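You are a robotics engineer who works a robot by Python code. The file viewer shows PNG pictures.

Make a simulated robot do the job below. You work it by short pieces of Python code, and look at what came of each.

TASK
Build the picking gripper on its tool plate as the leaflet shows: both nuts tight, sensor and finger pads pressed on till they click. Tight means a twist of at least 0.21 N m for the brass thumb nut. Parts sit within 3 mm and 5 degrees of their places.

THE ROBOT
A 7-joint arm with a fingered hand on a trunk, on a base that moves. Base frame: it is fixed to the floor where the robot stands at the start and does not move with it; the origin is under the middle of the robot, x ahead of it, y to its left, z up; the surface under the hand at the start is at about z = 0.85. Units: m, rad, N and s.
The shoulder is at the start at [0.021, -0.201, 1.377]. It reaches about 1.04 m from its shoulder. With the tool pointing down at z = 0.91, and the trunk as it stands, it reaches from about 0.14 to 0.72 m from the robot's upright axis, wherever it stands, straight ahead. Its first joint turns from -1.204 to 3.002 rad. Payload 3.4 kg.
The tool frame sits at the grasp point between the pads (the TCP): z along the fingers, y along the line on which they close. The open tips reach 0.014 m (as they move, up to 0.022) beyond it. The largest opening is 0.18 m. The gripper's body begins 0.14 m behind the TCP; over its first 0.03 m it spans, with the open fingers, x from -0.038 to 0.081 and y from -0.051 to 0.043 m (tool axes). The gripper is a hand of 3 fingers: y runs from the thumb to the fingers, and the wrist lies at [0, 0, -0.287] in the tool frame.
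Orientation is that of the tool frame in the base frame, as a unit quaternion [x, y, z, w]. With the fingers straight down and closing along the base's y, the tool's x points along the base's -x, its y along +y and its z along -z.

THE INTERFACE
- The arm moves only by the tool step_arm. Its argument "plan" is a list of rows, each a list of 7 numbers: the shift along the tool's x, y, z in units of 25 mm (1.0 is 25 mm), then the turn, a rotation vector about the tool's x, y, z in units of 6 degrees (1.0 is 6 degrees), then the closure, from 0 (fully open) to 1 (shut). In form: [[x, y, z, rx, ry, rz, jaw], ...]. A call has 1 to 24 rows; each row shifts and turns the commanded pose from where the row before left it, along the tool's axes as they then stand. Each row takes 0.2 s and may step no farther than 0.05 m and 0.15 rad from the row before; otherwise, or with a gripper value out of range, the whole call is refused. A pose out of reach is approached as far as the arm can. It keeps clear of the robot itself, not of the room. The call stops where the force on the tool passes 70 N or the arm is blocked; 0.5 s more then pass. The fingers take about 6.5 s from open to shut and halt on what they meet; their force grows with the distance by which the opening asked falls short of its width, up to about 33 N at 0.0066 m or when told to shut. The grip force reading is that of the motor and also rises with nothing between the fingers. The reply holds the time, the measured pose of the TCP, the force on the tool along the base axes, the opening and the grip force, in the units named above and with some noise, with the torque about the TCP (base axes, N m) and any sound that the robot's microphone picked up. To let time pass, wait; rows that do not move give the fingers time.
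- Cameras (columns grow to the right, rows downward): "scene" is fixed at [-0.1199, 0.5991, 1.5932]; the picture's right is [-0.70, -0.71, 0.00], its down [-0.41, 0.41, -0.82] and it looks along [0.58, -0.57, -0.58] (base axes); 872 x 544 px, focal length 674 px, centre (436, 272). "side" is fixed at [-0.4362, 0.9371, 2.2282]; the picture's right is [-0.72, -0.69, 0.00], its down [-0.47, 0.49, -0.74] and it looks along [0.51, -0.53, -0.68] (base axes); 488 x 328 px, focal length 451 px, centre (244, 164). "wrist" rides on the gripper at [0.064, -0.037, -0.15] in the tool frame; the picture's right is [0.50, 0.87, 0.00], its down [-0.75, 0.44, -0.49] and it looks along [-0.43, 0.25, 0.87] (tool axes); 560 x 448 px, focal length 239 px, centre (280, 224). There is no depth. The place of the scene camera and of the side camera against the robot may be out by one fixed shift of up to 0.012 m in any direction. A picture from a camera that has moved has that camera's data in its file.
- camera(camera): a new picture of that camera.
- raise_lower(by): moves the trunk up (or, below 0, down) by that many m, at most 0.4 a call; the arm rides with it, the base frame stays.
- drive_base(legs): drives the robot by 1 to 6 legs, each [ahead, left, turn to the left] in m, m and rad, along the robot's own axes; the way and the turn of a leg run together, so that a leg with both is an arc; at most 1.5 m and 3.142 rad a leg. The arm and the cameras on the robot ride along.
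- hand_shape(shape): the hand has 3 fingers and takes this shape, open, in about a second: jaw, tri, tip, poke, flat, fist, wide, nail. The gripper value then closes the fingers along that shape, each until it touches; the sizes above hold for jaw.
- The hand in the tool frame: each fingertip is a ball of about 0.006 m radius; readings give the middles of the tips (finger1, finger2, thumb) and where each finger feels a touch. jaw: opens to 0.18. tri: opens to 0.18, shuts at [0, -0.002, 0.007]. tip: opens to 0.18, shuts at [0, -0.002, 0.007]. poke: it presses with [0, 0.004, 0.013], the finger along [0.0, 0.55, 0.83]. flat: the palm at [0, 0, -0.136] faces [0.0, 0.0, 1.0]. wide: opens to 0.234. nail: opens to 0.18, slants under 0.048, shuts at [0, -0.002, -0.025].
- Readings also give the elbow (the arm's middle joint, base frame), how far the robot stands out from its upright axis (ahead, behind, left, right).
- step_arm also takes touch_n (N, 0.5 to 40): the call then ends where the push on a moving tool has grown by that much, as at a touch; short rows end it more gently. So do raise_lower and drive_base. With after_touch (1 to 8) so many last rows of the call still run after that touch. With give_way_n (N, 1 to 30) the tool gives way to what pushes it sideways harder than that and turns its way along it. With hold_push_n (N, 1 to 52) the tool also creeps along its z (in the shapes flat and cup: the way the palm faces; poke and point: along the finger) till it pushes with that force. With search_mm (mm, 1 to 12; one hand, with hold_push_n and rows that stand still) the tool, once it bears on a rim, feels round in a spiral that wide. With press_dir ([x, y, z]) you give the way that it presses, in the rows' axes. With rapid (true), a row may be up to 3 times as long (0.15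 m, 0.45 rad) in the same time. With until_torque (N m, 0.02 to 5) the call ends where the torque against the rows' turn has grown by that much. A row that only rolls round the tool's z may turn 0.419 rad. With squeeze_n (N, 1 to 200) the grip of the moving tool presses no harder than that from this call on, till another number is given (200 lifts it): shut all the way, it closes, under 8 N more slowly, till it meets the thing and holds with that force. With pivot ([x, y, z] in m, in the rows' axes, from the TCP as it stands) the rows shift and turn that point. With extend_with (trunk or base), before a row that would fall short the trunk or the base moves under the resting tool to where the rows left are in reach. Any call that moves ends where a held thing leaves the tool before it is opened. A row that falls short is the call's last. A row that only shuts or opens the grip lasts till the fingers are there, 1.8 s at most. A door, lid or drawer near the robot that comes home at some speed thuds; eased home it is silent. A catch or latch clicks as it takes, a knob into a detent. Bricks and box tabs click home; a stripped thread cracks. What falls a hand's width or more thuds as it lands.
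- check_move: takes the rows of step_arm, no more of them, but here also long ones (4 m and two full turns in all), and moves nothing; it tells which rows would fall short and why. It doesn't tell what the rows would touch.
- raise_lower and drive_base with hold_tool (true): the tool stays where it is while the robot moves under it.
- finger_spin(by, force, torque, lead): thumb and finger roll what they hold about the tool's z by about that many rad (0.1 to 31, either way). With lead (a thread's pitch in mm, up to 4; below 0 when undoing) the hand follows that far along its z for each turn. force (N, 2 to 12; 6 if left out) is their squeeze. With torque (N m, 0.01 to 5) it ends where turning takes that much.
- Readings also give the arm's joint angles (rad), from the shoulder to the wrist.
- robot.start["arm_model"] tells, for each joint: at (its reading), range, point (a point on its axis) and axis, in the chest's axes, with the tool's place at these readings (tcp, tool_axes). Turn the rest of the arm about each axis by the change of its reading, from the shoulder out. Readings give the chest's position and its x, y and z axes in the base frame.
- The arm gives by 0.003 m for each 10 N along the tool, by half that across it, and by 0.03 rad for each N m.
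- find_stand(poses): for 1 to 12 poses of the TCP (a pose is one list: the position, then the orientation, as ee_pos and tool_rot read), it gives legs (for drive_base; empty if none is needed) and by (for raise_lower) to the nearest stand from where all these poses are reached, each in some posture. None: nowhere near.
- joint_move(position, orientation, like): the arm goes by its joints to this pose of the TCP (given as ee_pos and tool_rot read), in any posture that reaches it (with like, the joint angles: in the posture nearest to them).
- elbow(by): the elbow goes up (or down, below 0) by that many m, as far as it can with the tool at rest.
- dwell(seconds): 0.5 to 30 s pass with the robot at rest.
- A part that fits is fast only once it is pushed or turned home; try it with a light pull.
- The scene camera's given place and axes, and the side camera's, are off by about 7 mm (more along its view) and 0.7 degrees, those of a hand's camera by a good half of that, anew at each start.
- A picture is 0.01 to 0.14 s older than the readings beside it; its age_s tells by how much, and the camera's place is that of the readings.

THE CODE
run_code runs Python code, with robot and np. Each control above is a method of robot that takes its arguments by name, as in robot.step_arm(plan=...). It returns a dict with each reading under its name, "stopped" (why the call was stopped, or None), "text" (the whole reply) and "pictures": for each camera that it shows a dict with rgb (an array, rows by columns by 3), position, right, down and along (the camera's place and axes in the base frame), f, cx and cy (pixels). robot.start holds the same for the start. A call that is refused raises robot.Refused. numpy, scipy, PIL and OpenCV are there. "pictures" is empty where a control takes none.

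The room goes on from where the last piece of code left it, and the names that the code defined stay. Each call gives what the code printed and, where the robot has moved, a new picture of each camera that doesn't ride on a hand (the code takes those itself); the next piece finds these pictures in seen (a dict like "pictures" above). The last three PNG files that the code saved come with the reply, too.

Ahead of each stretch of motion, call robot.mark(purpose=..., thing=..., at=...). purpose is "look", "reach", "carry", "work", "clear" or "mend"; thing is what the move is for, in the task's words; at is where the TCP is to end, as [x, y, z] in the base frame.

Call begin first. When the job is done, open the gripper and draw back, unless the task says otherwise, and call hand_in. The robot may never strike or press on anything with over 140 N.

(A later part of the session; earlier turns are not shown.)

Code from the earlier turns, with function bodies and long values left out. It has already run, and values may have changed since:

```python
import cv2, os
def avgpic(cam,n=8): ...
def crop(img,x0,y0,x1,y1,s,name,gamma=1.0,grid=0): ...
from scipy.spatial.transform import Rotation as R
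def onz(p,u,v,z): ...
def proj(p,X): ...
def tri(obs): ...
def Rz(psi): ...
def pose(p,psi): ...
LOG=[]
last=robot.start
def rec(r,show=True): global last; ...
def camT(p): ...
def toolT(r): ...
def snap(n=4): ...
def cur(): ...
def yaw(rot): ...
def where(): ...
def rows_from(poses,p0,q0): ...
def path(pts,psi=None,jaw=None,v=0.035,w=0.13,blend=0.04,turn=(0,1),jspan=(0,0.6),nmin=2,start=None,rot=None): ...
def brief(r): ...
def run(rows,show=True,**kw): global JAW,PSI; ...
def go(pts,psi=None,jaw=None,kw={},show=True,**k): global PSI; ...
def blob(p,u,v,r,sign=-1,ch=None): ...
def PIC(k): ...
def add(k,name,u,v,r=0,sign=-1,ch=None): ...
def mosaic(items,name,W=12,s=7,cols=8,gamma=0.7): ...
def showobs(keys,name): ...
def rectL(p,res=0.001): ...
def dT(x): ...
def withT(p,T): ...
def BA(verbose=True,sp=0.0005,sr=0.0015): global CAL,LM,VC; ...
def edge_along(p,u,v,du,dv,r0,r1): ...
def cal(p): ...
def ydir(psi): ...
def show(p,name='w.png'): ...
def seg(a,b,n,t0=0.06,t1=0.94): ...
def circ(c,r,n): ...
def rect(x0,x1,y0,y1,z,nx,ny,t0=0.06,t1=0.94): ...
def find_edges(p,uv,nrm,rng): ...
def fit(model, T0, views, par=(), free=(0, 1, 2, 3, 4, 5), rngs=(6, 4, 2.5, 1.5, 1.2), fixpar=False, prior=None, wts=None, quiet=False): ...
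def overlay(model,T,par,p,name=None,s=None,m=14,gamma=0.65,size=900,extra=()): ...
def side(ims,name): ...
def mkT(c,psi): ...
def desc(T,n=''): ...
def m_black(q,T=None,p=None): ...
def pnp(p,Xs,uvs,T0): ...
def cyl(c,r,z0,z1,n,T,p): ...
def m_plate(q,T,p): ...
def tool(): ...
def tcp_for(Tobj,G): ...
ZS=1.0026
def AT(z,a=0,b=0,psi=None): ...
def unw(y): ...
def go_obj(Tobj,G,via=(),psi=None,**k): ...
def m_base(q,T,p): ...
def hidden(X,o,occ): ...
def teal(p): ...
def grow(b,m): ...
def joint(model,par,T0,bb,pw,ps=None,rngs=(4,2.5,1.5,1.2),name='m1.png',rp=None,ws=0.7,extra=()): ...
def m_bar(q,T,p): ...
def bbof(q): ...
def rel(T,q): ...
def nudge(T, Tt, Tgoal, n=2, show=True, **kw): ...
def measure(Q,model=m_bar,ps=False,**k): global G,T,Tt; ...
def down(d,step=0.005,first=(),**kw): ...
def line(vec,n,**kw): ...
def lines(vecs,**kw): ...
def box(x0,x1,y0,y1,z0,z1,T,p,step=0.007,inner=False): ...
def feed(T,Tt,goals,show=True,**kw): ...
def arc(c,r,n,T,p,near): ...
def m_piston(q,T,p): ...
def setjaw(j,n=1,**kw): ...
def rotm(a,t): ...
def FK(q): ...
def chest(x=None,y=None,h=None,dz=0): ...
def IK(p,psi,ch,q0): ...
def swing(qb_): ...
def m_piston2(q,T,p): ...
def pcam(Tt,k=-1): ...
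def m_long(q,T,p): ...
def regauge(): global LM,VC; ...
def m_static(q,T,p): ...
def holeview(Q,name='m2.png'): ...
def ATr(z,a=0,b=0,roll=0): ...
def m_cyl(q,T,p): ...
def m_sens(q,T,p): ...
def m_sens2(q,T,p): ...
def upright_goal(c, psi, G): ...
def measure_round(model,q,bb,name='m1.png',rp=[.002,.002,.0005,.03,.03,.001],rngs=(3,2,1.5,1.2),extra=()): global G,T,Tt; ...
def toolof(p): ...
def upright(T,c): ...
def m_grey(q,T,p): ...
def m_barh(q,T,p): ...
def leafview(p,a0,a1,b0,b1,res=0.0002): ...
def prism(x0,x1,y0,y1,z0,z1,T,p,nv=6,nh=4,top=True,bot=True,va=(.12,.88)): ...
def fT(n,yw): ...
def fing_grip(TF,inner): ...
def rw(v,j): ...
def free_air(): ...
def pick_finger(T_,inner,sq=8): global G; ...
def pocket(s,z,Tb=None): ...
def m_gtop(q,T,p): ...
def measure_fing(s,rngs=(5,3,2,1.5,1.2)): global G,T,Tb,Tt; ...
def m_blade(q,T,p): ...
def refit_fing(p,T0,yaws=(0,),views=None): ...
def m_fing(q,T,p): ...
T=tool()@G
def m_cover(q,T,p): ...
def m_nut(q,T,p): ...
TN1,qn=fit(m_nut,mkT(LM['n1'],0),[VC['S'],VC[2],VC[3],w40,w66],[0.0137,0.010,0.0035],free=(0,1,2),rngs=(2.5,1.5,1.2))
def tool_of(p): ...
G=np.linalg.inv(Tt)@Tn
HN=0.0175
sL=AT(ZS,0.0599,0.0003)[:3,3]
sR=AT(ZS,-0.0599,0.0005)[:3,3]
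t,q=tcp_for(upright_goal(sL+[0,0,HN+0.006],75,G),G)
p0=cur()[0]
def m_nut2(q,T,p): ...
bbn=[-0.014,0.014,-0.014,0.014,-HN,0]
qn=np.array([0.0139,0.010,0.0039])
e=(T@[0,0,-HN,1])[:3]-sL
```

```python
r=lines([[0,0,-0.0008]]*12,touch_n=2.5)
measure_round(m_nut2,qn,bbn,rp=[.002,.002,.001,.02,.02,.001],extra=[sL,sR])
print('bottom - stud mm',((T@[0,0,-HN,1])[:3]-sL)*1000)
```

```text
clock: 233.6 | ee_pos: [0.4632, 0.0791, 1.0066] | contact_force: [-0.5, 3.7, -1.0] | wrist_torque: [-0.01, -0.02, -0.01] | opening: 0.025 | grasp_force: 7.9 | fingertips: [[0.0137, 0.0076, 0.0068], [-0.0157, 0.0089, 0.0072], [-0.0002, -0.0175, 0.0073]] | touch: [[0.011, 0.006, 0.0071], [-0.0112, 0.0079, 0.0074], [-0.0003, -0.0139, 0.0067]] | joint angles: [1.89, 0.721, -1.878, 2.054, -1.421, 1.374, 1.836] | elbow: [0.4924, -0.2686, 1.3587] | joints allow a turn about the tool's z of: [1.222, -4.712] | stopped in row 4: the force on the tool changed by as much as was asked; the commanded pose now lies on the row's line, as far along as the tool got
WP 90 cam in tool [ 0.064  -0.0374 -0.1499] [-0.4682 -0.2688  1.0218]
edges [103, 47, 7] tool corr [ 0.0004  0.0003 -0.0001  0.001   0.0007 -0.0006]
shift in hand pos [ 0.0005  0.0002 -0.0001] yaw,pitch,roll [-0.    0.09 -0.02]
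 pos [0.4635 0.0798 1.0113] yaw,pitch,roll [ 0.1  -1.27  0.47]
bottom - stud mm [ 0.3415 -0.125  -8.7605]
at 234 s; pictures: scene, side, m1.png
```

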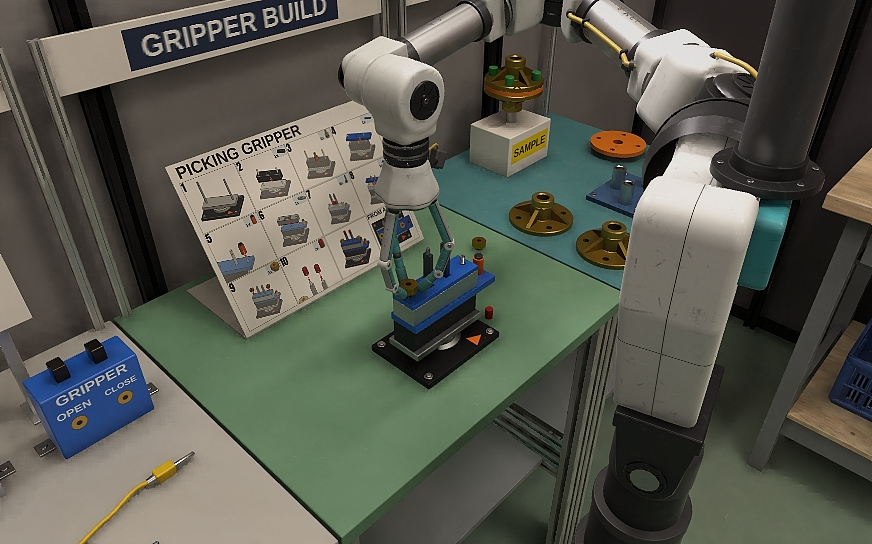

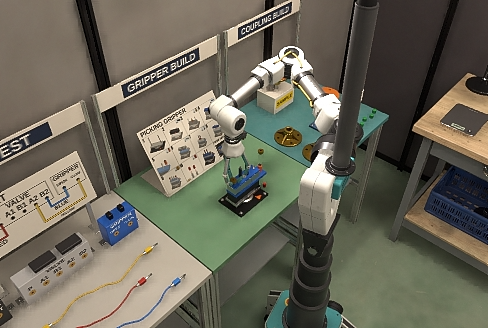

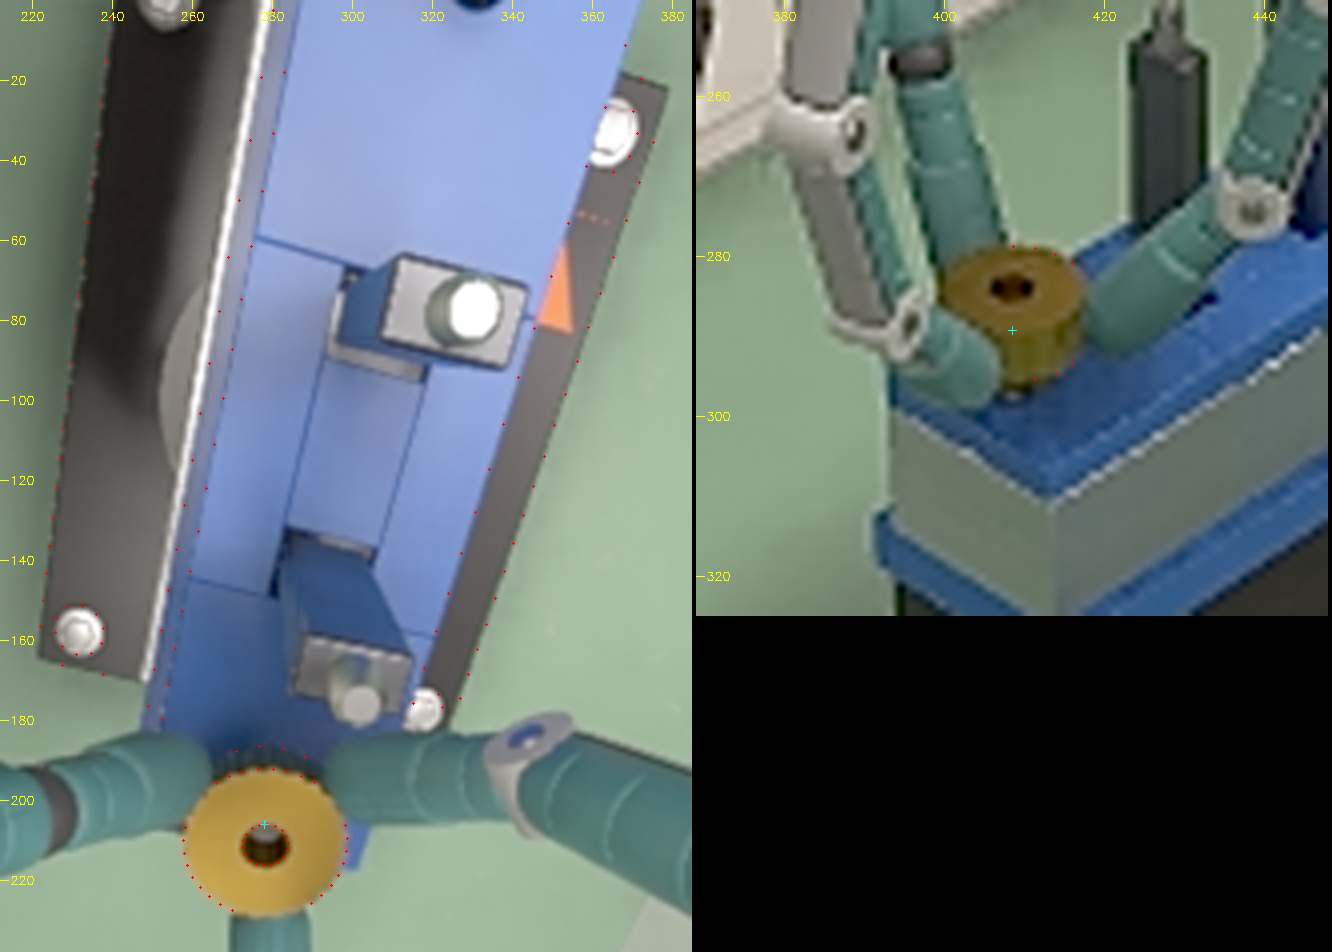

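```python
r=lines([[-0.0001,0.0008,-0.0005]]+[[0,0,-0.0007]]*9,touch_n=3)
measure_round(m_nut2,qn,bbn,rp=[.002,.002,.001,.02,.02,.001],extra=[sL,sR])
print('bottom - stud mm',((T@[0,0,-HN,1])[:3]-sL)*1000)
```

```text
clock: 235.2 | ee_pos: [0.4634, 0.0804, 1.0044] | contact_force: [-1.9, 1.8, 0.5] | wrist_torque: [0.03, 0.0, 0.01] | opening: 0.0264 | grasp_force: 10.2 | fingertips: [[0.015, 0.009, 0.0069], [-0.0156, 0.0086, 0.0071], [0.0, -0.017, 0.0068]] | touch: [[0.0117, 0.0061, 0.0075], [-0.0122, 0.0078, 0.0073], [-0.0015, -0.0144, 0.0059]] | joint angles: [1.887, 0.719, -1.876, 2.051, -1.421, 1.374, 1.834] | elbow: [0.4961, -0.2638, 1.3592] | joints allow a turn about the tool's z of: [1.222, -4.712] | stopped in row 6: the force on the tool changed by as much as was asked; the commanded pose now lies on the row's line, as far along as the tool got
WP 91 cam in tool [ 0.0658 -0.0365 -0.1499] [-0.4688 -0.2697  1.0227]
edges [102, 46, 10] tool corr [-0.0007 -0.0008 -0.0001  0.0009  0.0012 -0.0003]
shift in hand pos [-0.0007  0.      0.0002] yaw,pitch,roll [0.   0.09 0.14]
 pos [0.463  0.0805 1.0094] yaw,pitch,roll [ 0.01 -1.16  0.64]
bottom - stud mm [ -0.1627   0.6517 -10.7169]
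at 235 s; pictures: scene, side, m1.png
```

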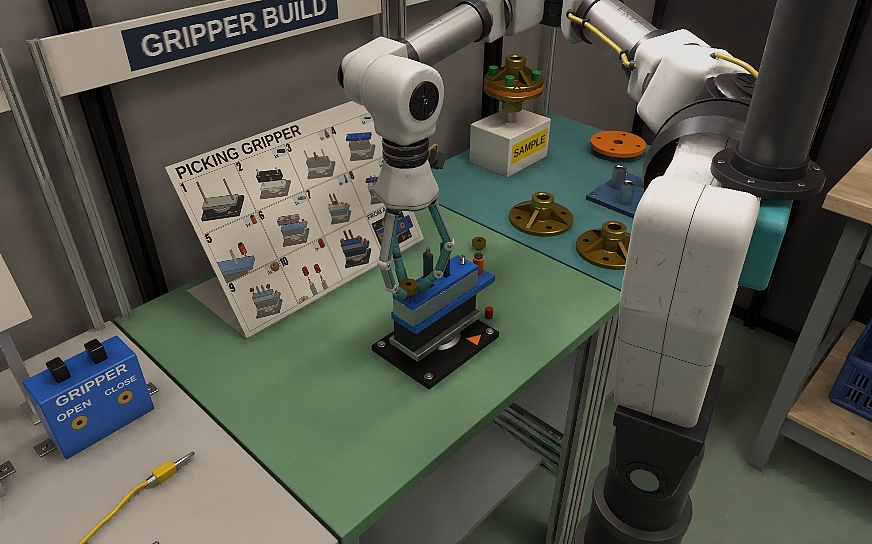

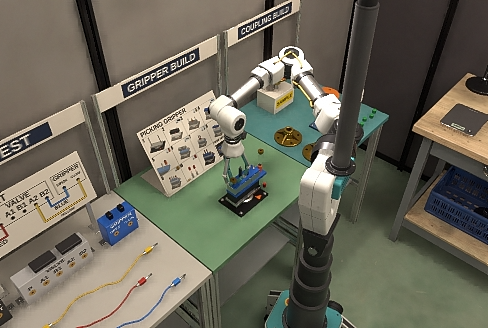

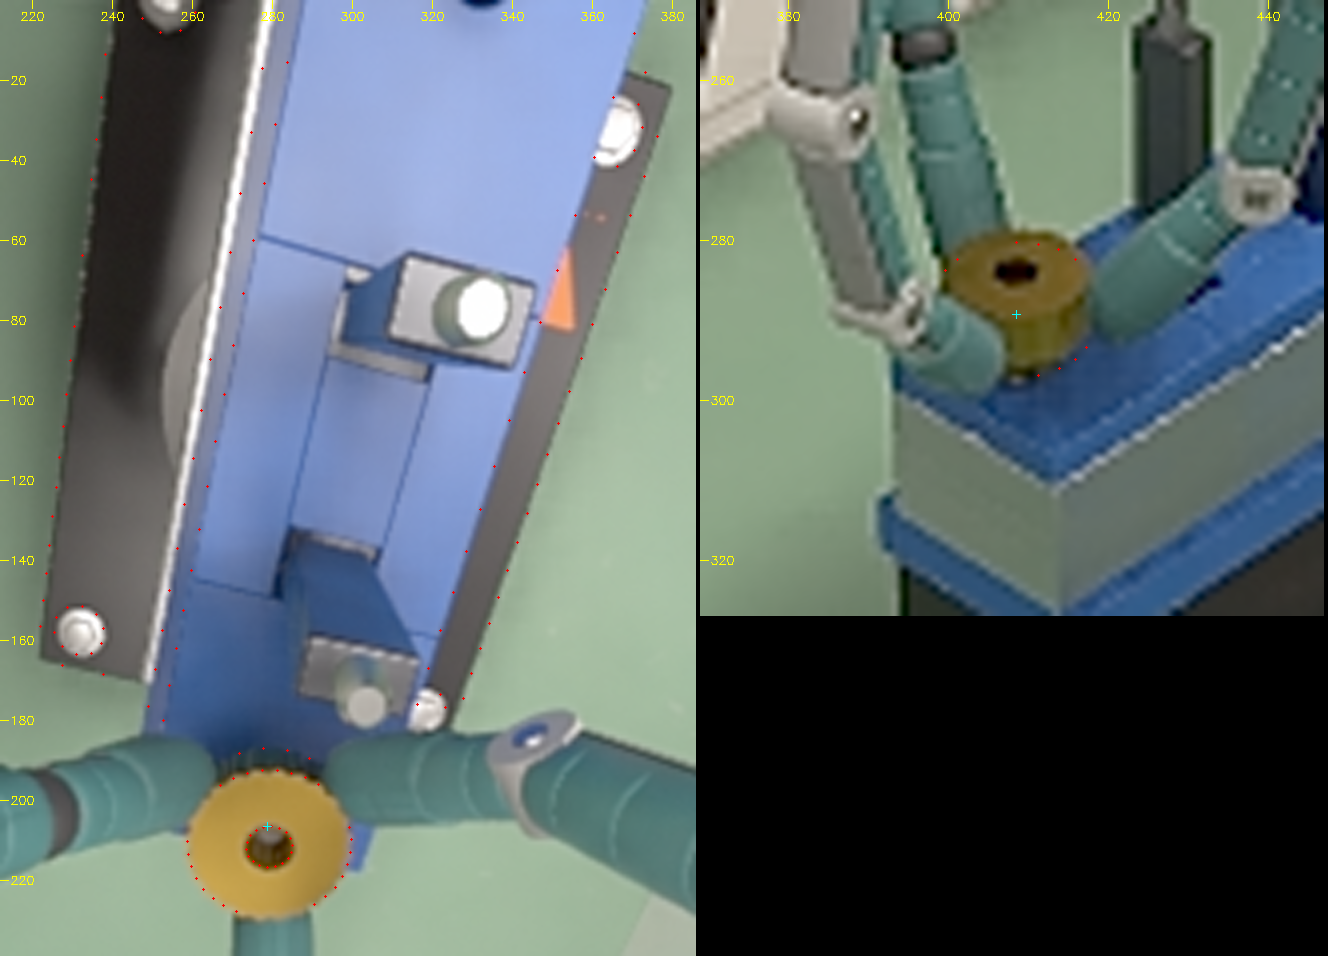

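```python
robot.mark(purpose='work',thing='brass thumb nut',at=[float(sL[0]),float(sL[1]),1.000])
r=rec(robot.finger_spin(by=0.7,lead=1.25))
def nutview(name='a.png',c=None):
    p=cal(snap()); ps=cal(avgpic('scene',6)); u,v=proj(ps,cur()[0]).astype(int) if c is None else proj(ps,c).astype(int)
    side([crop(p['rgb'],235,160,325,250,7,None,0.8,10),crop(ps['rgb'],u-26,v-30,u+26,v+22,12,None,0.7,10)],name); return p,ps
p,ps=nutview(c=sL); where()
```

```text
clock: 240.1
ee_pos: [0.4649, 0.0808, 1.0045]
tool_rot: [-0.303, 0.953, 0.002, -0.002]
contact_force: [0.1, 0.4, -0.4]
mean force: [-0.65, -0.34, 0.18]
wrist_torque: [0.01, 0.02, 0.02]
opening: 0.0374
grasp_force: 0.1
shape: tip
fingertips: [[0.0221, 0.0136, 0.007], [-0.0204, 0.0118, 0.0071], [-0.0005, -0.0249, 0.0069]]
joint angles: [1.759, 0.735, -1.721, 2.046, -1.477, 1.482, 2.543]
elbow: [0.5022, -0.2688, 1.3233]
trunk travel left (down, up): [-0.384, 0.158]
robot x, y, heading: [0.0614, 0.0525, 0.291]
stands out: [0.506, 0.284, 0.265, 0.513]
chest position: [0.072, 0.0509, 1.2765]
chest axes: [[0.9582, 0.2852, -0.0236], [-0.2852, 0.9585, 0.0039], [0.0237, 0.003, 0.9997]]
fingers rolled: 0.698
strokes: 1
WP 92 cam in tool [ 0.0653 -0.0381 -0.1509] [-0.4655 -0.2702  1.0247]
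TCP [0.4648 0.0791 1.0054] yaw 35.17 z axis [-0.0042  0.0026 -1.    ]
at 240 s; pictures: scene, side, a.png
```

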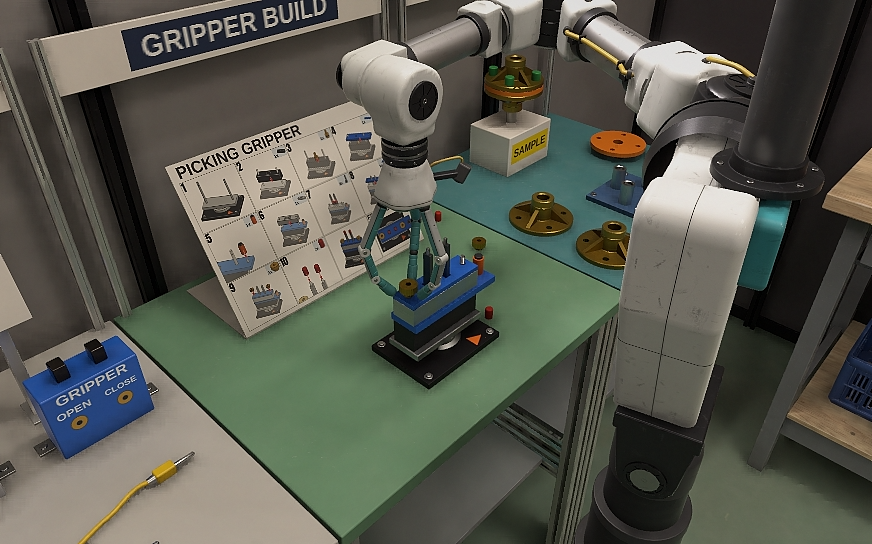

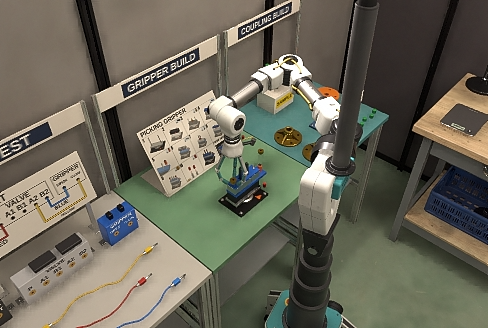

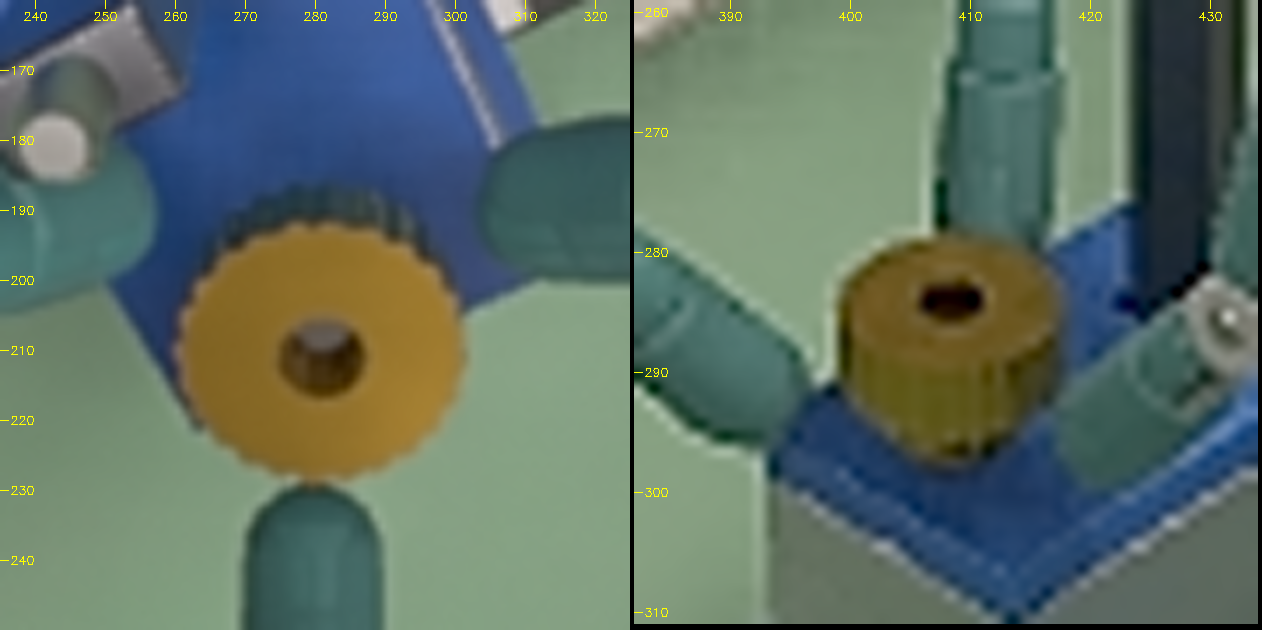

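```python
JAW=0.79; PSI=35.2
def roll(deg,n,j): 
    w=np.minimum(np.minimum(np.arange(1,n+1),np.arange(n,0,-1)),1.6); w=w/w.sum()
    return [[0,0,0,0,0,float(deg*a/6),j] for a in w]
def short(r,tag=''):
    print(tag,'t %.1f'%r['clock'],'yaw %.1f'%yaw(R.from_quat(r['tool_rot'])),np.round(r['ee_pos'],4),'F',r['contact_force'],'Tz',r['wrist_torque'][2],'op',r['opening'],'gf',r['grasp_force'],'touch' if 'touch' in r else '',r['stopped'] or '',[l for l in r['text'].split('\n') if 'sound' in l or 'heard' in l])
def nutz(c,z0,name=None):
    p=cal(avgpic('wrist',4)); ps=cal(avgpic('scene',6))
    import io,contextlib
    with contextlib.redirect_stdout(io.StringIO()):
        T,Tt=joint(m_nut2,qn,mkT([c[0],c[1],z0],0),bbn,p,ps,rp=[.0005,.0005,.003,.002,.002,.001],rngs=(3,2,1.5,1.2),name=name)
    print('nut top',T[:3,3].round(4),'tool',Tt[:3,3].round(4)); return T,Tt
print(list(last.keys()))
T,Tt=nutz(sL,1.0094)
r=run(roll(-59.8,4,0.80),False); short(r,'back'); PSI=95
p,ps=nutview(c=sL); crop(p['rgb'],220,110,420,260,5,'b.png',0.8,20)
```

```text
['stopped', 'text', 'clock', 'ee_pos', 'tool_rot', 'contact_force', 'mean force', 'wrist_torque', 'opening', 'grasp_force', 'shape', 'fingertips', 'joint angles', 'elbow', 'trunk travel left (down, up)', 'robot x, y, heading', 'stands out', 'chest position', 'chest axes', 'fingers rolled', 'strokes', 'pictures']
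nut top [0.4635 0.0802 1.0104] tool [0.4642 0.0796 1.0053]
back t 241.6 yaw 94.8 [0.4651 0.0811 1.0044] F [0.0, -0.4, 0.1] Tz -0.02 op 0.0374 gf 0.0   []
WP 93 cam in tool [ 0.0651 -0.0365 -0.1513] [-0.465  -0.2704  1.0204]
at 242 s; pictures: scene, side, a.png, b.png
```

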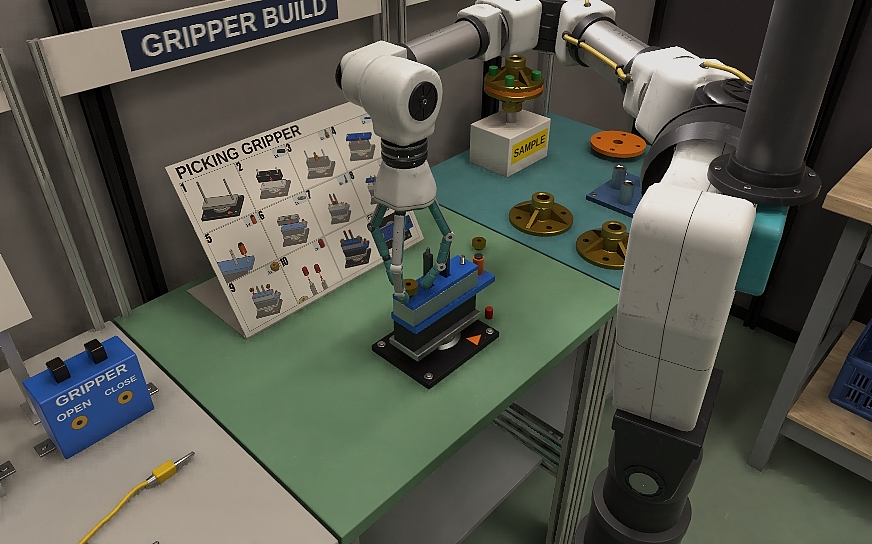

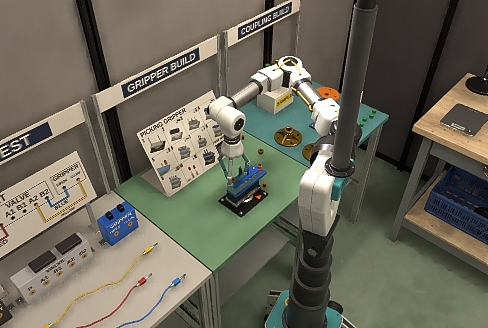

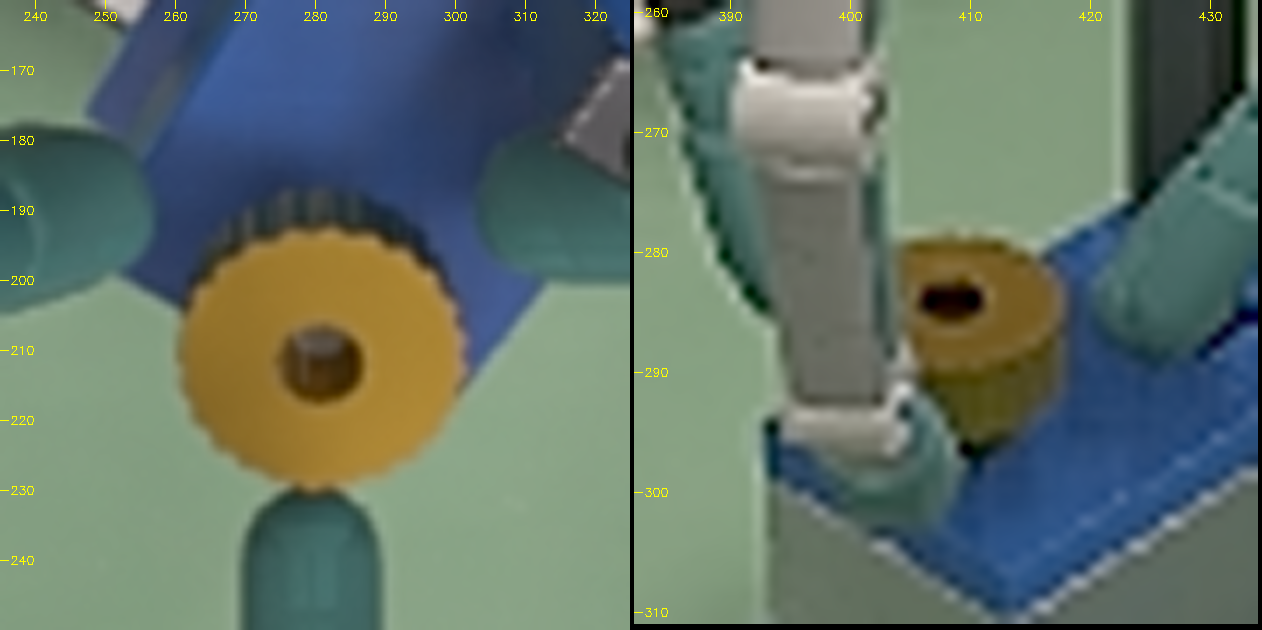

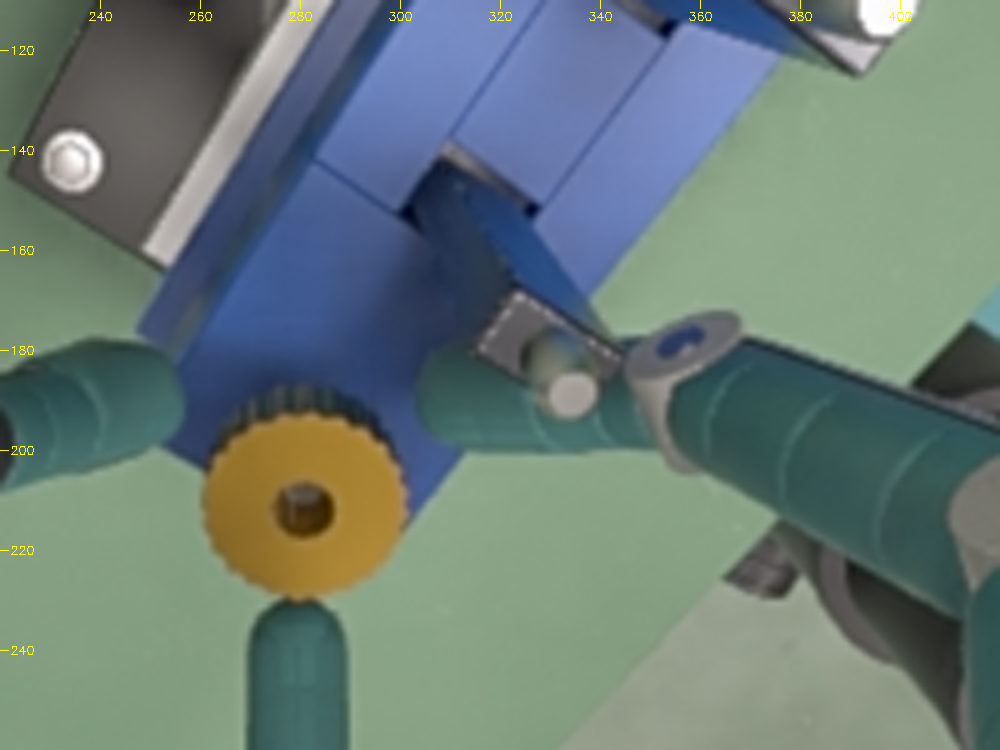

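```python
def stroke(deg=63.5,sq=9,ut=0.12,dz=0.0,back=True):
    r=setjaw(1.0,1,squeeze_n=sq,show=False); short(r,'shut')
    r=run(roll(deg,5,1.0),False,until_torque=ut); short(r,'turn')
    if r['stopped'] or not back: return r
    r=run([[0,0,0,0,0,0,0.80]]+roll(-63.5,4,0.80)+([[0,0,dz/0.025,0,0,0,0.80]] if dz else []),False); short(r,'back')
    return r
for i in range(3):
    r=stroke(64.5 if i==0 else 63.5)
    if r['stopped'] or not free_air(): break
    T,Tt=nutz(sL,T[2,3])
p,ps=nutview(c=sL)
```

```text
shut t 242.9 yaw 94.8 [0.4652 0.0809 1.0042] F [0.2, -0.5, 0.0] Tz 0.0 op 0.0237 gf 6.2 touch  []
turn t 244.5 yaw 30.3 [0.4639 0.08   1.0059] F [0.4, -3.4, -0.5] Tz 0.0 op 0.0239 gf 5.6 touch  []
back t 247.0 yaw 93.7 [0.4654 0.0815 1.0063] F [-0.2, 0.4, -0.5] Tz 0.01 op 0.0351 gf 0.1   []
nut top [0.4636 0.0802 1.0111] tool [0.464  0.0804 1.0063]
shut t 248.3 yaw 93.6 [0.4639 0.0807 1.005 ] F [0.0, -0.3, 0.0] Tz -0.03 op 0.0239 gf 6.3 touch  []
turn t 249.9 yaw 30.5 [0.4636 0.0803 1.0053] F [1.1, 0.6, 0.5] Tz 0.04 op 0.023 gf 6.1 touch  []
back t 252.4 yaw 94.0 [0.4635 0.0799 1.0061] F [-0.5, -0.1, -0.3] Tz 0.0 op 0.0351 gf 0.0   []
nut top [0.4636 0.0795 1.0107] tool [0.4634 0.0799 1.0061]
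shut t 253.8 yaw 94.0 [0.464  0.0799 1.0058] F [-0.2, -0.4, -0.1] Tz -0.01 op 0.0244 gf 6.2 touch  []
turn t 255.5 yaw 30.6 [0.4658 0.0808 1.0038] F [0.3, -0.6, 0.0] Tz 0.04 op 0.0231 gf 5.9 touch  []
back t 258.1 yaw 93.8 [0.4641 0.0806 1.0044] F [-0.3, -0.3, -0.3] Tz -0.03 op 0.0359 gf 0.1   []
nut top [0.4634 0.0798 1.0096] tool [0.4632 0.0795 1.0053]
WP 94 cam in tool [ 0.0654 -0.0365 -0.1507] [-0.466  -0.2693  1.0247]
at 258 s; pictures: scene, side, a.png
```

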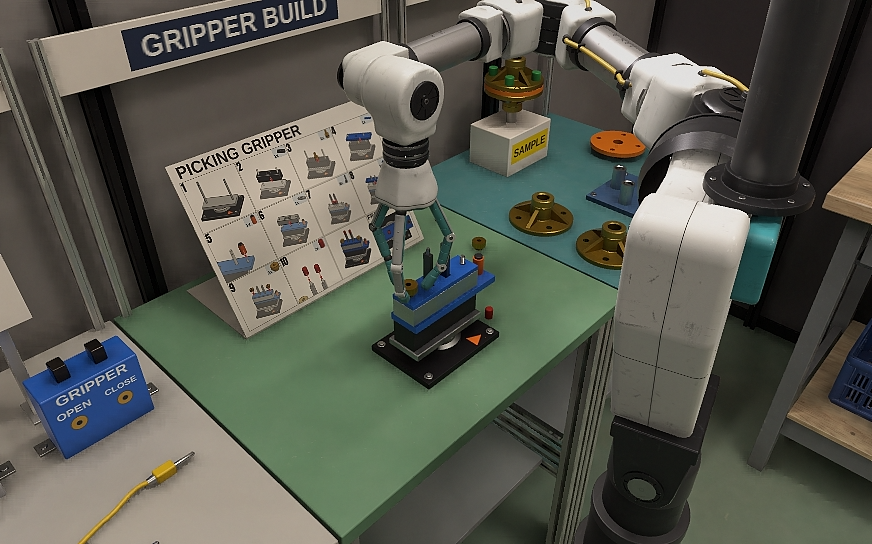

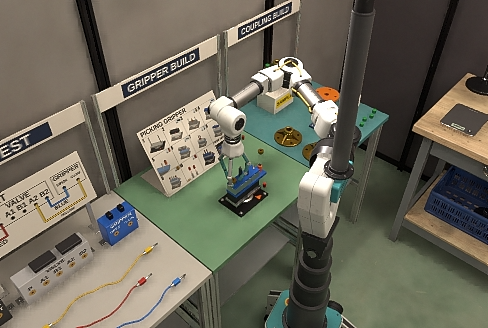

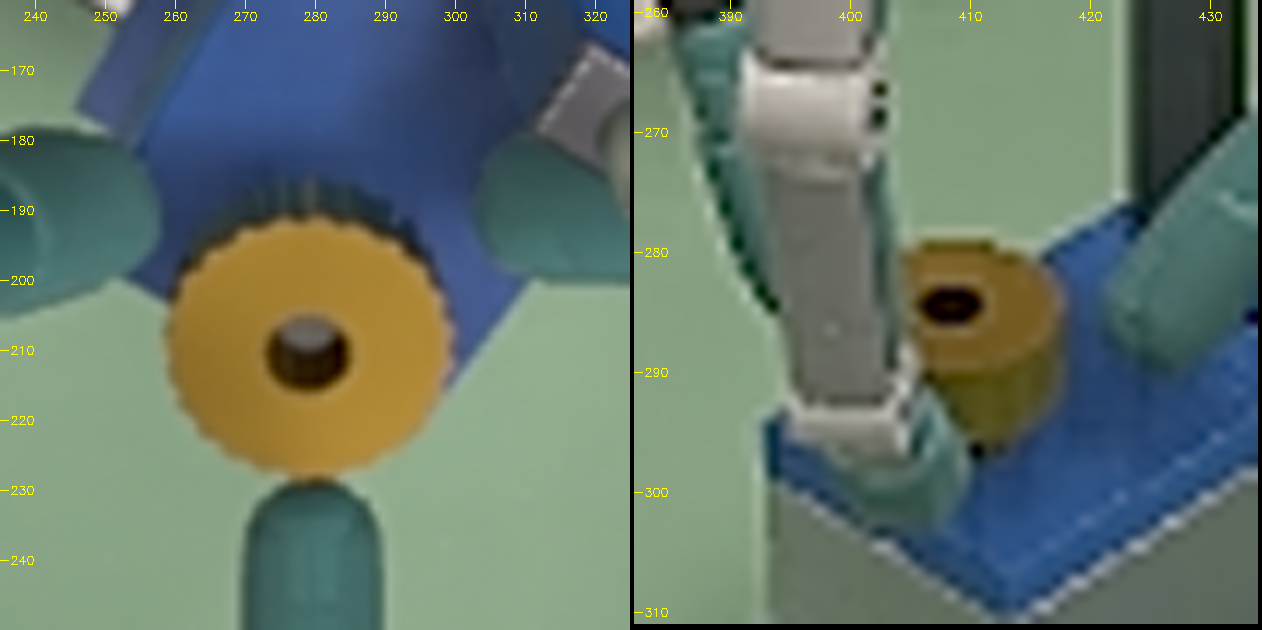

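```python
for l in LOG[-14:]:
    if 'joint angles' in l: print(l['clock'],l['joint angles'],l['elbow'],l['chest position'],l['trunk travel left (down, up)'])
def holepx(ps,c):
    u,v=proj(ps,c); x0,y0=int(u)-4,int(v)-3; a=ps['rgb'][y0:y0+7,x0:x0+9].astype(float).sum(2); w=np.clip(np.percentile(a,70)*0.85-a,0,None); yy,xx=np.mgrid[:7,:9]
    return np.array([(w*xx).sum()/w.sum()+x0+0.5,(w*yy).sum()/w.sum()+y0+0.5])
def nutz_s(c,z0):
    ps=cal(avgpic('scene',6)); uv=holepx(ps,[c[0],c[1],z0]); a=proj(ps,[c[0],c[1],z0]); b=proj(ps,[c[0],c[1],z0+0.001]); return z0+0.001*(uv[1]-a[1])/(b[1]-a[1])
print(nutz_s(sL,1.0096))
```

```text
232.3 [1.895, 0.721, -1.876, 2.054, -1.415, 1.377, 1.834] [0.4942, -0.2655, 1.3635] [0.0723, 0.0528, 1.2774] [-0.384, 0.158]
233.6 [1.89, 0.721, -1.878, 2.054, -1.421, 1.374, 1.836] [0.4924, -0.2686, 1.3587] [0.0723, 0.0531, 1.2774] [-0.384, 0.158]
235.2 [1.887, 0.719, -1.876, 2.051, -1.421, 1.374, 1.834] [0.4961, -0.2638, 1.3592] [0.0717, 0.0522, 1.2774] [-0.384, 0.158]
240.1 [1.759, 0.735, -1.721, 2.046, -1.477, 1.482, 2.543] [0.5022, -0.2688, 1.3233] [0.072, 0.0509, 1.2765] [-0.384, 0.158]
241.6 [1.752, 0.735, -1.695, 2.046, -1.477, 1.504, 1.504] [0.5037, -0.2703, 1.3153] [0.0737, 0.0523, 1.2706] [-0.384, 0.158]
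242.9 [1.752, 0.735, -1.695, 2.047, -1.477, 1.504, 1.506] [0.5037, -0.2703, 1.3153] [0.0738, 0.0522, 1.2706] [-0.377, 0.165]
244.5 [1.801, 0.735, -1.735, 2.053, -1.45, 1.478, 2.634] [0.4995, -0.2667, 1.3219] [0.0736, 0.0514, 1.2653] [-0.377, 0.165]
247.0 [1.782, 0.733, -1.696, 2.049, -1.452, 1.51, 1.527] [0.5033, -0.271, 1.3152] [0.0727, 0.0523, 1.2623] [-0.372, 0.17]
248.3 [1.782, 0.733, -1.698, 2.049, -1.454, 1.51, 1.529] [0.5017, -0.2681, 1.3131] [0.0728, 0.0521, 1.2623] [-0.368, 0.175]
249.9 [1.81, 0.737, -1.728, 2.053, -1.44, 1.485, 2.625] [0.4991, -0.2714, 1.3211] [0.0732, 0.0521, 1.2619] [-0.368, 0.175]
252.4 [1.777, 0.737, -1.681, 2.051, -1.45, 1.518, 1.522] [0.5033, -0.2704, 1.3101] [0.0733, 0.0524, 1.2592] [-0.368, 0.175]
253.8 [1.777, 0.738, -1.681, 2.049, -1.45, 1.518, 1.522] [0.5041, -0.2732, 1.3105] [0.0734, 0.0524, 1.2592] [-0.368, 0.175]
255.5 [1.799, 0.738, -1.724, 2.051, -1.445, 1.484, 2.623] [0.5001, -0.2708, 1.3201] [0.0727, 0.0521, 1.2626] [-0.368, 0.175]
258.1 [1.775, 0.742, -1.688, 2.054, -1.452, 1.51, 1.524] [0.5003, -0.273, 1.3115] [0.073, 0.0505, 1.2602] [-0.368, 0.175]
1.0111539286767253
at 258 s; pictures: none, as the robot has not moved
```

```python
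for i in range(9):
    r=stroke(dz=0.0003)
    if r['stopped'] or not free_air(): break
    print('scene z %.4f'%nutz_s(sL,T[2,3])); T,Tt=nutz(sL,T[2,3])
p,ps=nutview(c=sL)
```

```text
shut t 259.4 yaw 93.7 [0.4641 0.0807 1.0041] F [0.2, -0.2, 0.7] Tz 0.01 op 0.0239 gf 6.1 touch  []
turn t 261.0 yaw 30.4 [0.4645 0.0812 1.0046] F [0.0, 2.7, 0.7] Tz 0.02 op 0.0249 gf 8.8 touch  []
back t 263.6 yaw 94.1 [0.4643 0.081  1.006 ] F [0.1, -0.6, -0.1] Tz -0.01 op 0.0359 gf 0.0   []
scene z 1.0112
nut top [0.4631 0.0803 1.0094] tool [0.4641 0.0795 1.0059]
shut t 264.8 yaw 94.0 [0.4637 0.0792 1.005 ] F [1.1, 0.0, 0.7] Tz -0.03 op 0.0245 gf 9.4 touch  []
turn t 266.4 yaw 30.5 [0.464  0.0803 1.0057] F [-0.5, -1.3, 0.1] Tz 0.05 op 0.0243 gf 6.2 touch  []
back t 269.0 yaw 93.8 [0.4644 0.0808 1.0055] F [0.6, 0.2, -0.6] Tz -0.03 op 0.0353 gf 0.0   []
scene z 1.0112
nut top [0.4636 0.0796 1.0109] tool [0.4639 0.0798 1.0052]
shut t 270.2 yaw 93.6 [0.4653 0.0789 1.0043] F [0.9, -0.2, 0.0] Tz 0.01 op 0.0239 gf 9.2 touch  []
turn t 271.8 yaw 30.5 [0.4641 0.0806 1.0039] F [-0.9, -1.1, -0.9] Tz 0.02 op 0.0232 gf 9.5 touch  []
back t 274.7 yaw 93.8 [0.465  0.0799 1.0036] F [-0.4, -0.3, -0.8] Tz -0.01 op 0.036 gf 0.1   []
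scene z 1.0110
nut top [0.4637 0.0793 1.0099] tool [0.4646 0.0792 1.0049]
shut t 275.7 yaw 93.8 [0.4648 0.0802 1.0033] F [0.9, 0.1, 0.3] Tz -0.01 op 0.0232 gf 6.5 touch  []
turn t 277.3 yaw 30.5 [0.463  0.0811 1.0047] F [-0.1, -1.6, 0.4] Tz 0.04 op 0.0229 gf 6.1 touch  []
back t 279.8 yaw 93.7 [0.4633 0.0809 1.0047] F [0.1, 0.6, -0.4] Tz -0.06 op 0.0355 gf 0.0   []
scene z 1.0106
nut top [0.4637 0.0797 1.0101] tool [0.4642 0.0794 1.0052]
shut t 281.0 yaw 93.6 [0.4632 0.0808 1.0043] F [0.1, 0.4, 0.2] Tz -0.01 op 0.0241 gf 6.6 touch  []
turn t 282.8 yaw 30.3 [0.4644 0.0801 1.0039] F [-1.4, -0.9, 0.9] Tz 0.04 op 0.0241 gf 8.2 touch  []
back t 285.3 yaw 93.7 [0.4643 0.0801 1.0035] F [0.9, -1.0, 0.3] Tz 0.0 op 0.0347 gf 0.0   []
scene z 1.0104
nut top [0.4636 0.0796 1.0096] tool [0.464  0.0792 1.0038]
shut t 286.4 yaw 93.6 [0.4644 0.0791 1.0038] F [0.6, -0.2, 0.4] Tz -0.02 op 0.0233 gf 9.0 touch  []
turn t 288.1 yaw 30.5 [0.4641 0.0792 1.0039] F [-1.7, -0.9, -0.3] Tz 0.03 op 0.0232 gf 9.0 touch  []
back t 290.7 yaw 93.9 [0.4649 0.0792 1.0039] F [0.2, 1.0, 0.4] Tz 0.01 op 0.0364 gf 0.0   []
scene z 1.0101
nut top [0.4635 0.0795 1.0095] tool [0.4644 0.0792 1.0034]
shut t 291.9 yaw 93.8 [0.4649 0.0795 1.0037] F [0.2, -0.8, 1.1] Tz 0.01 op 0.0247 gf 6.3 touch  []
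turn t 293.7 yaw 30.3 [0.4647 0.0794 1.0039] F [-0.5, -1.9, -0.1] Tz 0.05 op 0.0236 gf 6.3 touch  []
back t 296.2 yaw 93.8 [0.4642 0.0786 1.0035] F [-0.4, 0.1, 0.8] Tz 0.0 op 0.0366 gf 0.0   []
scene z 1.0099
nut top [0.4635 0.0796 1.0095] tool [0.464  0.0787 1.0032]
shut t 297.5 yaw 93.7 [0.464  0.0796 1.0023] F [-0.2, 0.0, -0.3] Tz 0.0 op 0.024 gf 6.5 touch  []
turn t 299.1 yaw 30.5 [0.465  0.0805 1.002 ] F [-0.8, -1.7, 0.1] Tz 0.04 op 0.0241 gf 6.5 touch  []
back t 301.6 yaw 93.6 [0.4654 0.0807 1.0024] F [0.1, -0.1, -0.1] Tz -0.02 op 0.0357 gf 0.3   []
scene z 1.0098
nut top [0.4635 0.0797 1.0091] tool [0.4641 0.0796 1.0031]
shut t 302.7 yaw 93.5 [0.4645 0.0802 1.0027] F [0.0, 1.6, -0.6] Tz -0.04 op 0.024 gf 9.3 touch  []
turn t 304.3 yaw 30.3 [0.4653 0.0799 1.0036] F [-0.6, 2.4, 0.7] Tz 0.04 op 0.0246 gf 9.0 touch  []
back t 307.0 yaw 94.0 [0.4647 0.081  1.0031] F [-0.3, 0.1, 0.4] Tz -0.01 op 0.0354 gf 0.1   []
scene z 1.0096
nut top [0.4638 0.0798 1.0089] tool [0.4645 0.0792 1.0033]
WP 95 cam in tool [ 0.0662 -0.0352 -0.1496] [-0.4678 -0.2711  1.0252]
at 307 s; pictures: scene, side, a.png
```

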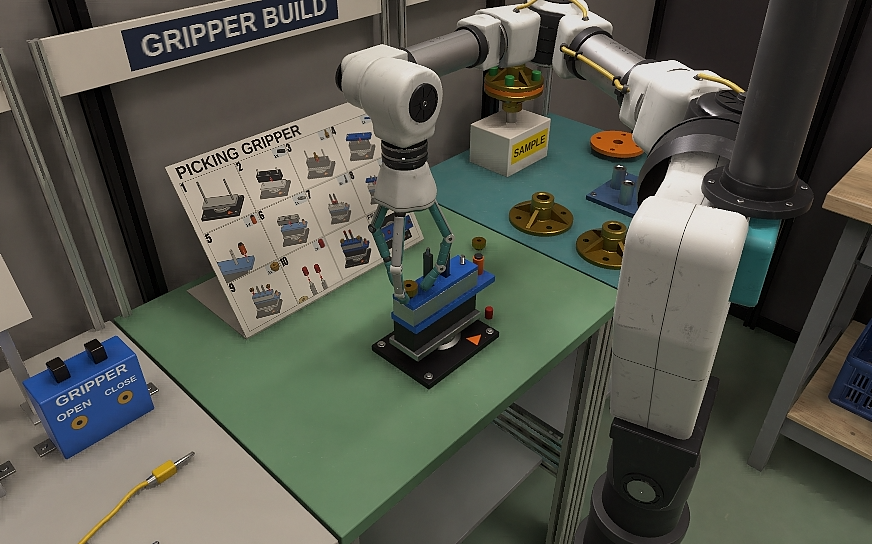

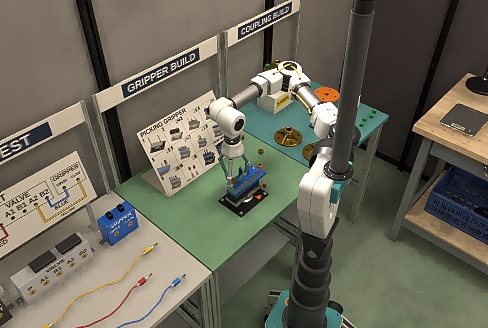

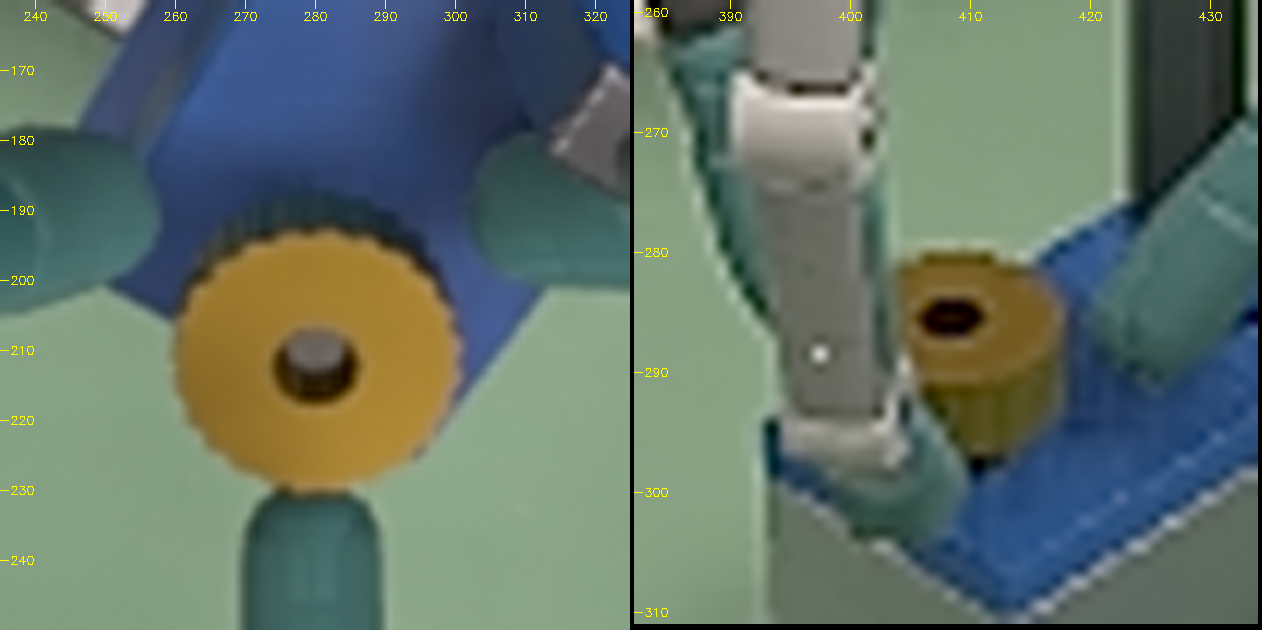

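```python
for l in LOG[-28::3]:
    if 'joint angles' in l: print(l['clock'],l['joint angles'],l['elbow'],l['chest position'])
ps=cal(avgpic('scene',12)); x0,y0=392,272; s=22
a=crop(ps['rgb'],x0,y0,x0+36,y0+34,s,None,0.6,5)
for z,rr,col in ((0.9877,0.009,(255,0,0)),(1.0088,0.0139,(0,255,255)),(0.9988,0.0139,(255,255,0))):
    for u,v in proj(ps,np.array(circ([sL[0],sL[1],z],rr,30))[:,:3]): cv2.circle(a,(int((u-x0)*s),int((v-y0)*s)),2,col,-1)
x1,y1=463,226
b=crop(ps['rgb'],x1,y1,x1+30,y1+34,s,None,0.6,5)
for z,rr,col in ((0.8575,0.009,(255,0,0)),(0.8747,0.0139,(0,255,255)),(0.8647,0.0139,(255,255,0))):
    for u,v in proj(ps,np.array(circ([TN1[0,3],TN1[1,3],z],rr,30))[:,:3]): cv2.circle(b,(int((u-x1)*s),int((v-y1)*s)),2,col,-1)
side([a,b],'a.png')
```

```text
258.1 [1.775, 0.742, -1.688, 2.054, -1.452, 1.51, 1.524] [0.5003, -0.273, 1.3115] [0.073, 0.0505, 1.2602]
263.6 [1.796, 0.74, -1.696, 2.049, -1.438, 1.51, 1.517] [0.5003, -0.2718, 1.3108] [0.0754, 0.0517, 1.2557]
269.0 [1.789, 0.737, -1.691, 2.049, -1.443, 1.513, 1.524] [0.5023, -0.2675, 1.3121] [0.0745, 0.0521, 1.2555]
274.7 [1.81, 0.74, -1.691, 2.047, -1.422, 1.518, 1.517] [0.5008, -0.2696, 1.3075] [0.0751, 0.0524, 1.2493]
279.8 [1.81, 0.742, -1.676, 2.053, -1.421, 1.529, 1.524] [0.5026, -0.2692, 1.304] [0.0755, 0.0531, 1.2454]
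285.3 [1.82, 0.74, -1.663, 2.054, -1.412, 1.545, 1.527] [0.5036, -0.2718, 1.2971] [0.0778, 0.0539, 1.2371]
290.7 [1.798, 0.744, -1.663, 2.054, -1.431, 1.536, 1.525] [0.5004, -0.2711, 1.2979] [0.0763, 0.0528, 1.2443]
296.2 [1.815, 0.742, -1.667, 2.056, -1.419, 1.541, 1.527] [0.5038, -0.2686, 1.3004] [0.0767, 0.0536, 1.2396]
301.6 [1.747, 0.742, -1.635, 2.051, -1.461, 1.55, 1.531] [0.5048, -0.2702, 1.2921] [0.0742, 0.0523, 1.2534]
307.0 [1.723, 0.742, -1.623, 2.049, -1.475, 1.559, 1.527] [0.5042, -0.2708, 1.2938] [0.0738, 0.0523, 1.2577]
at 307 s; pictures: a.png
```

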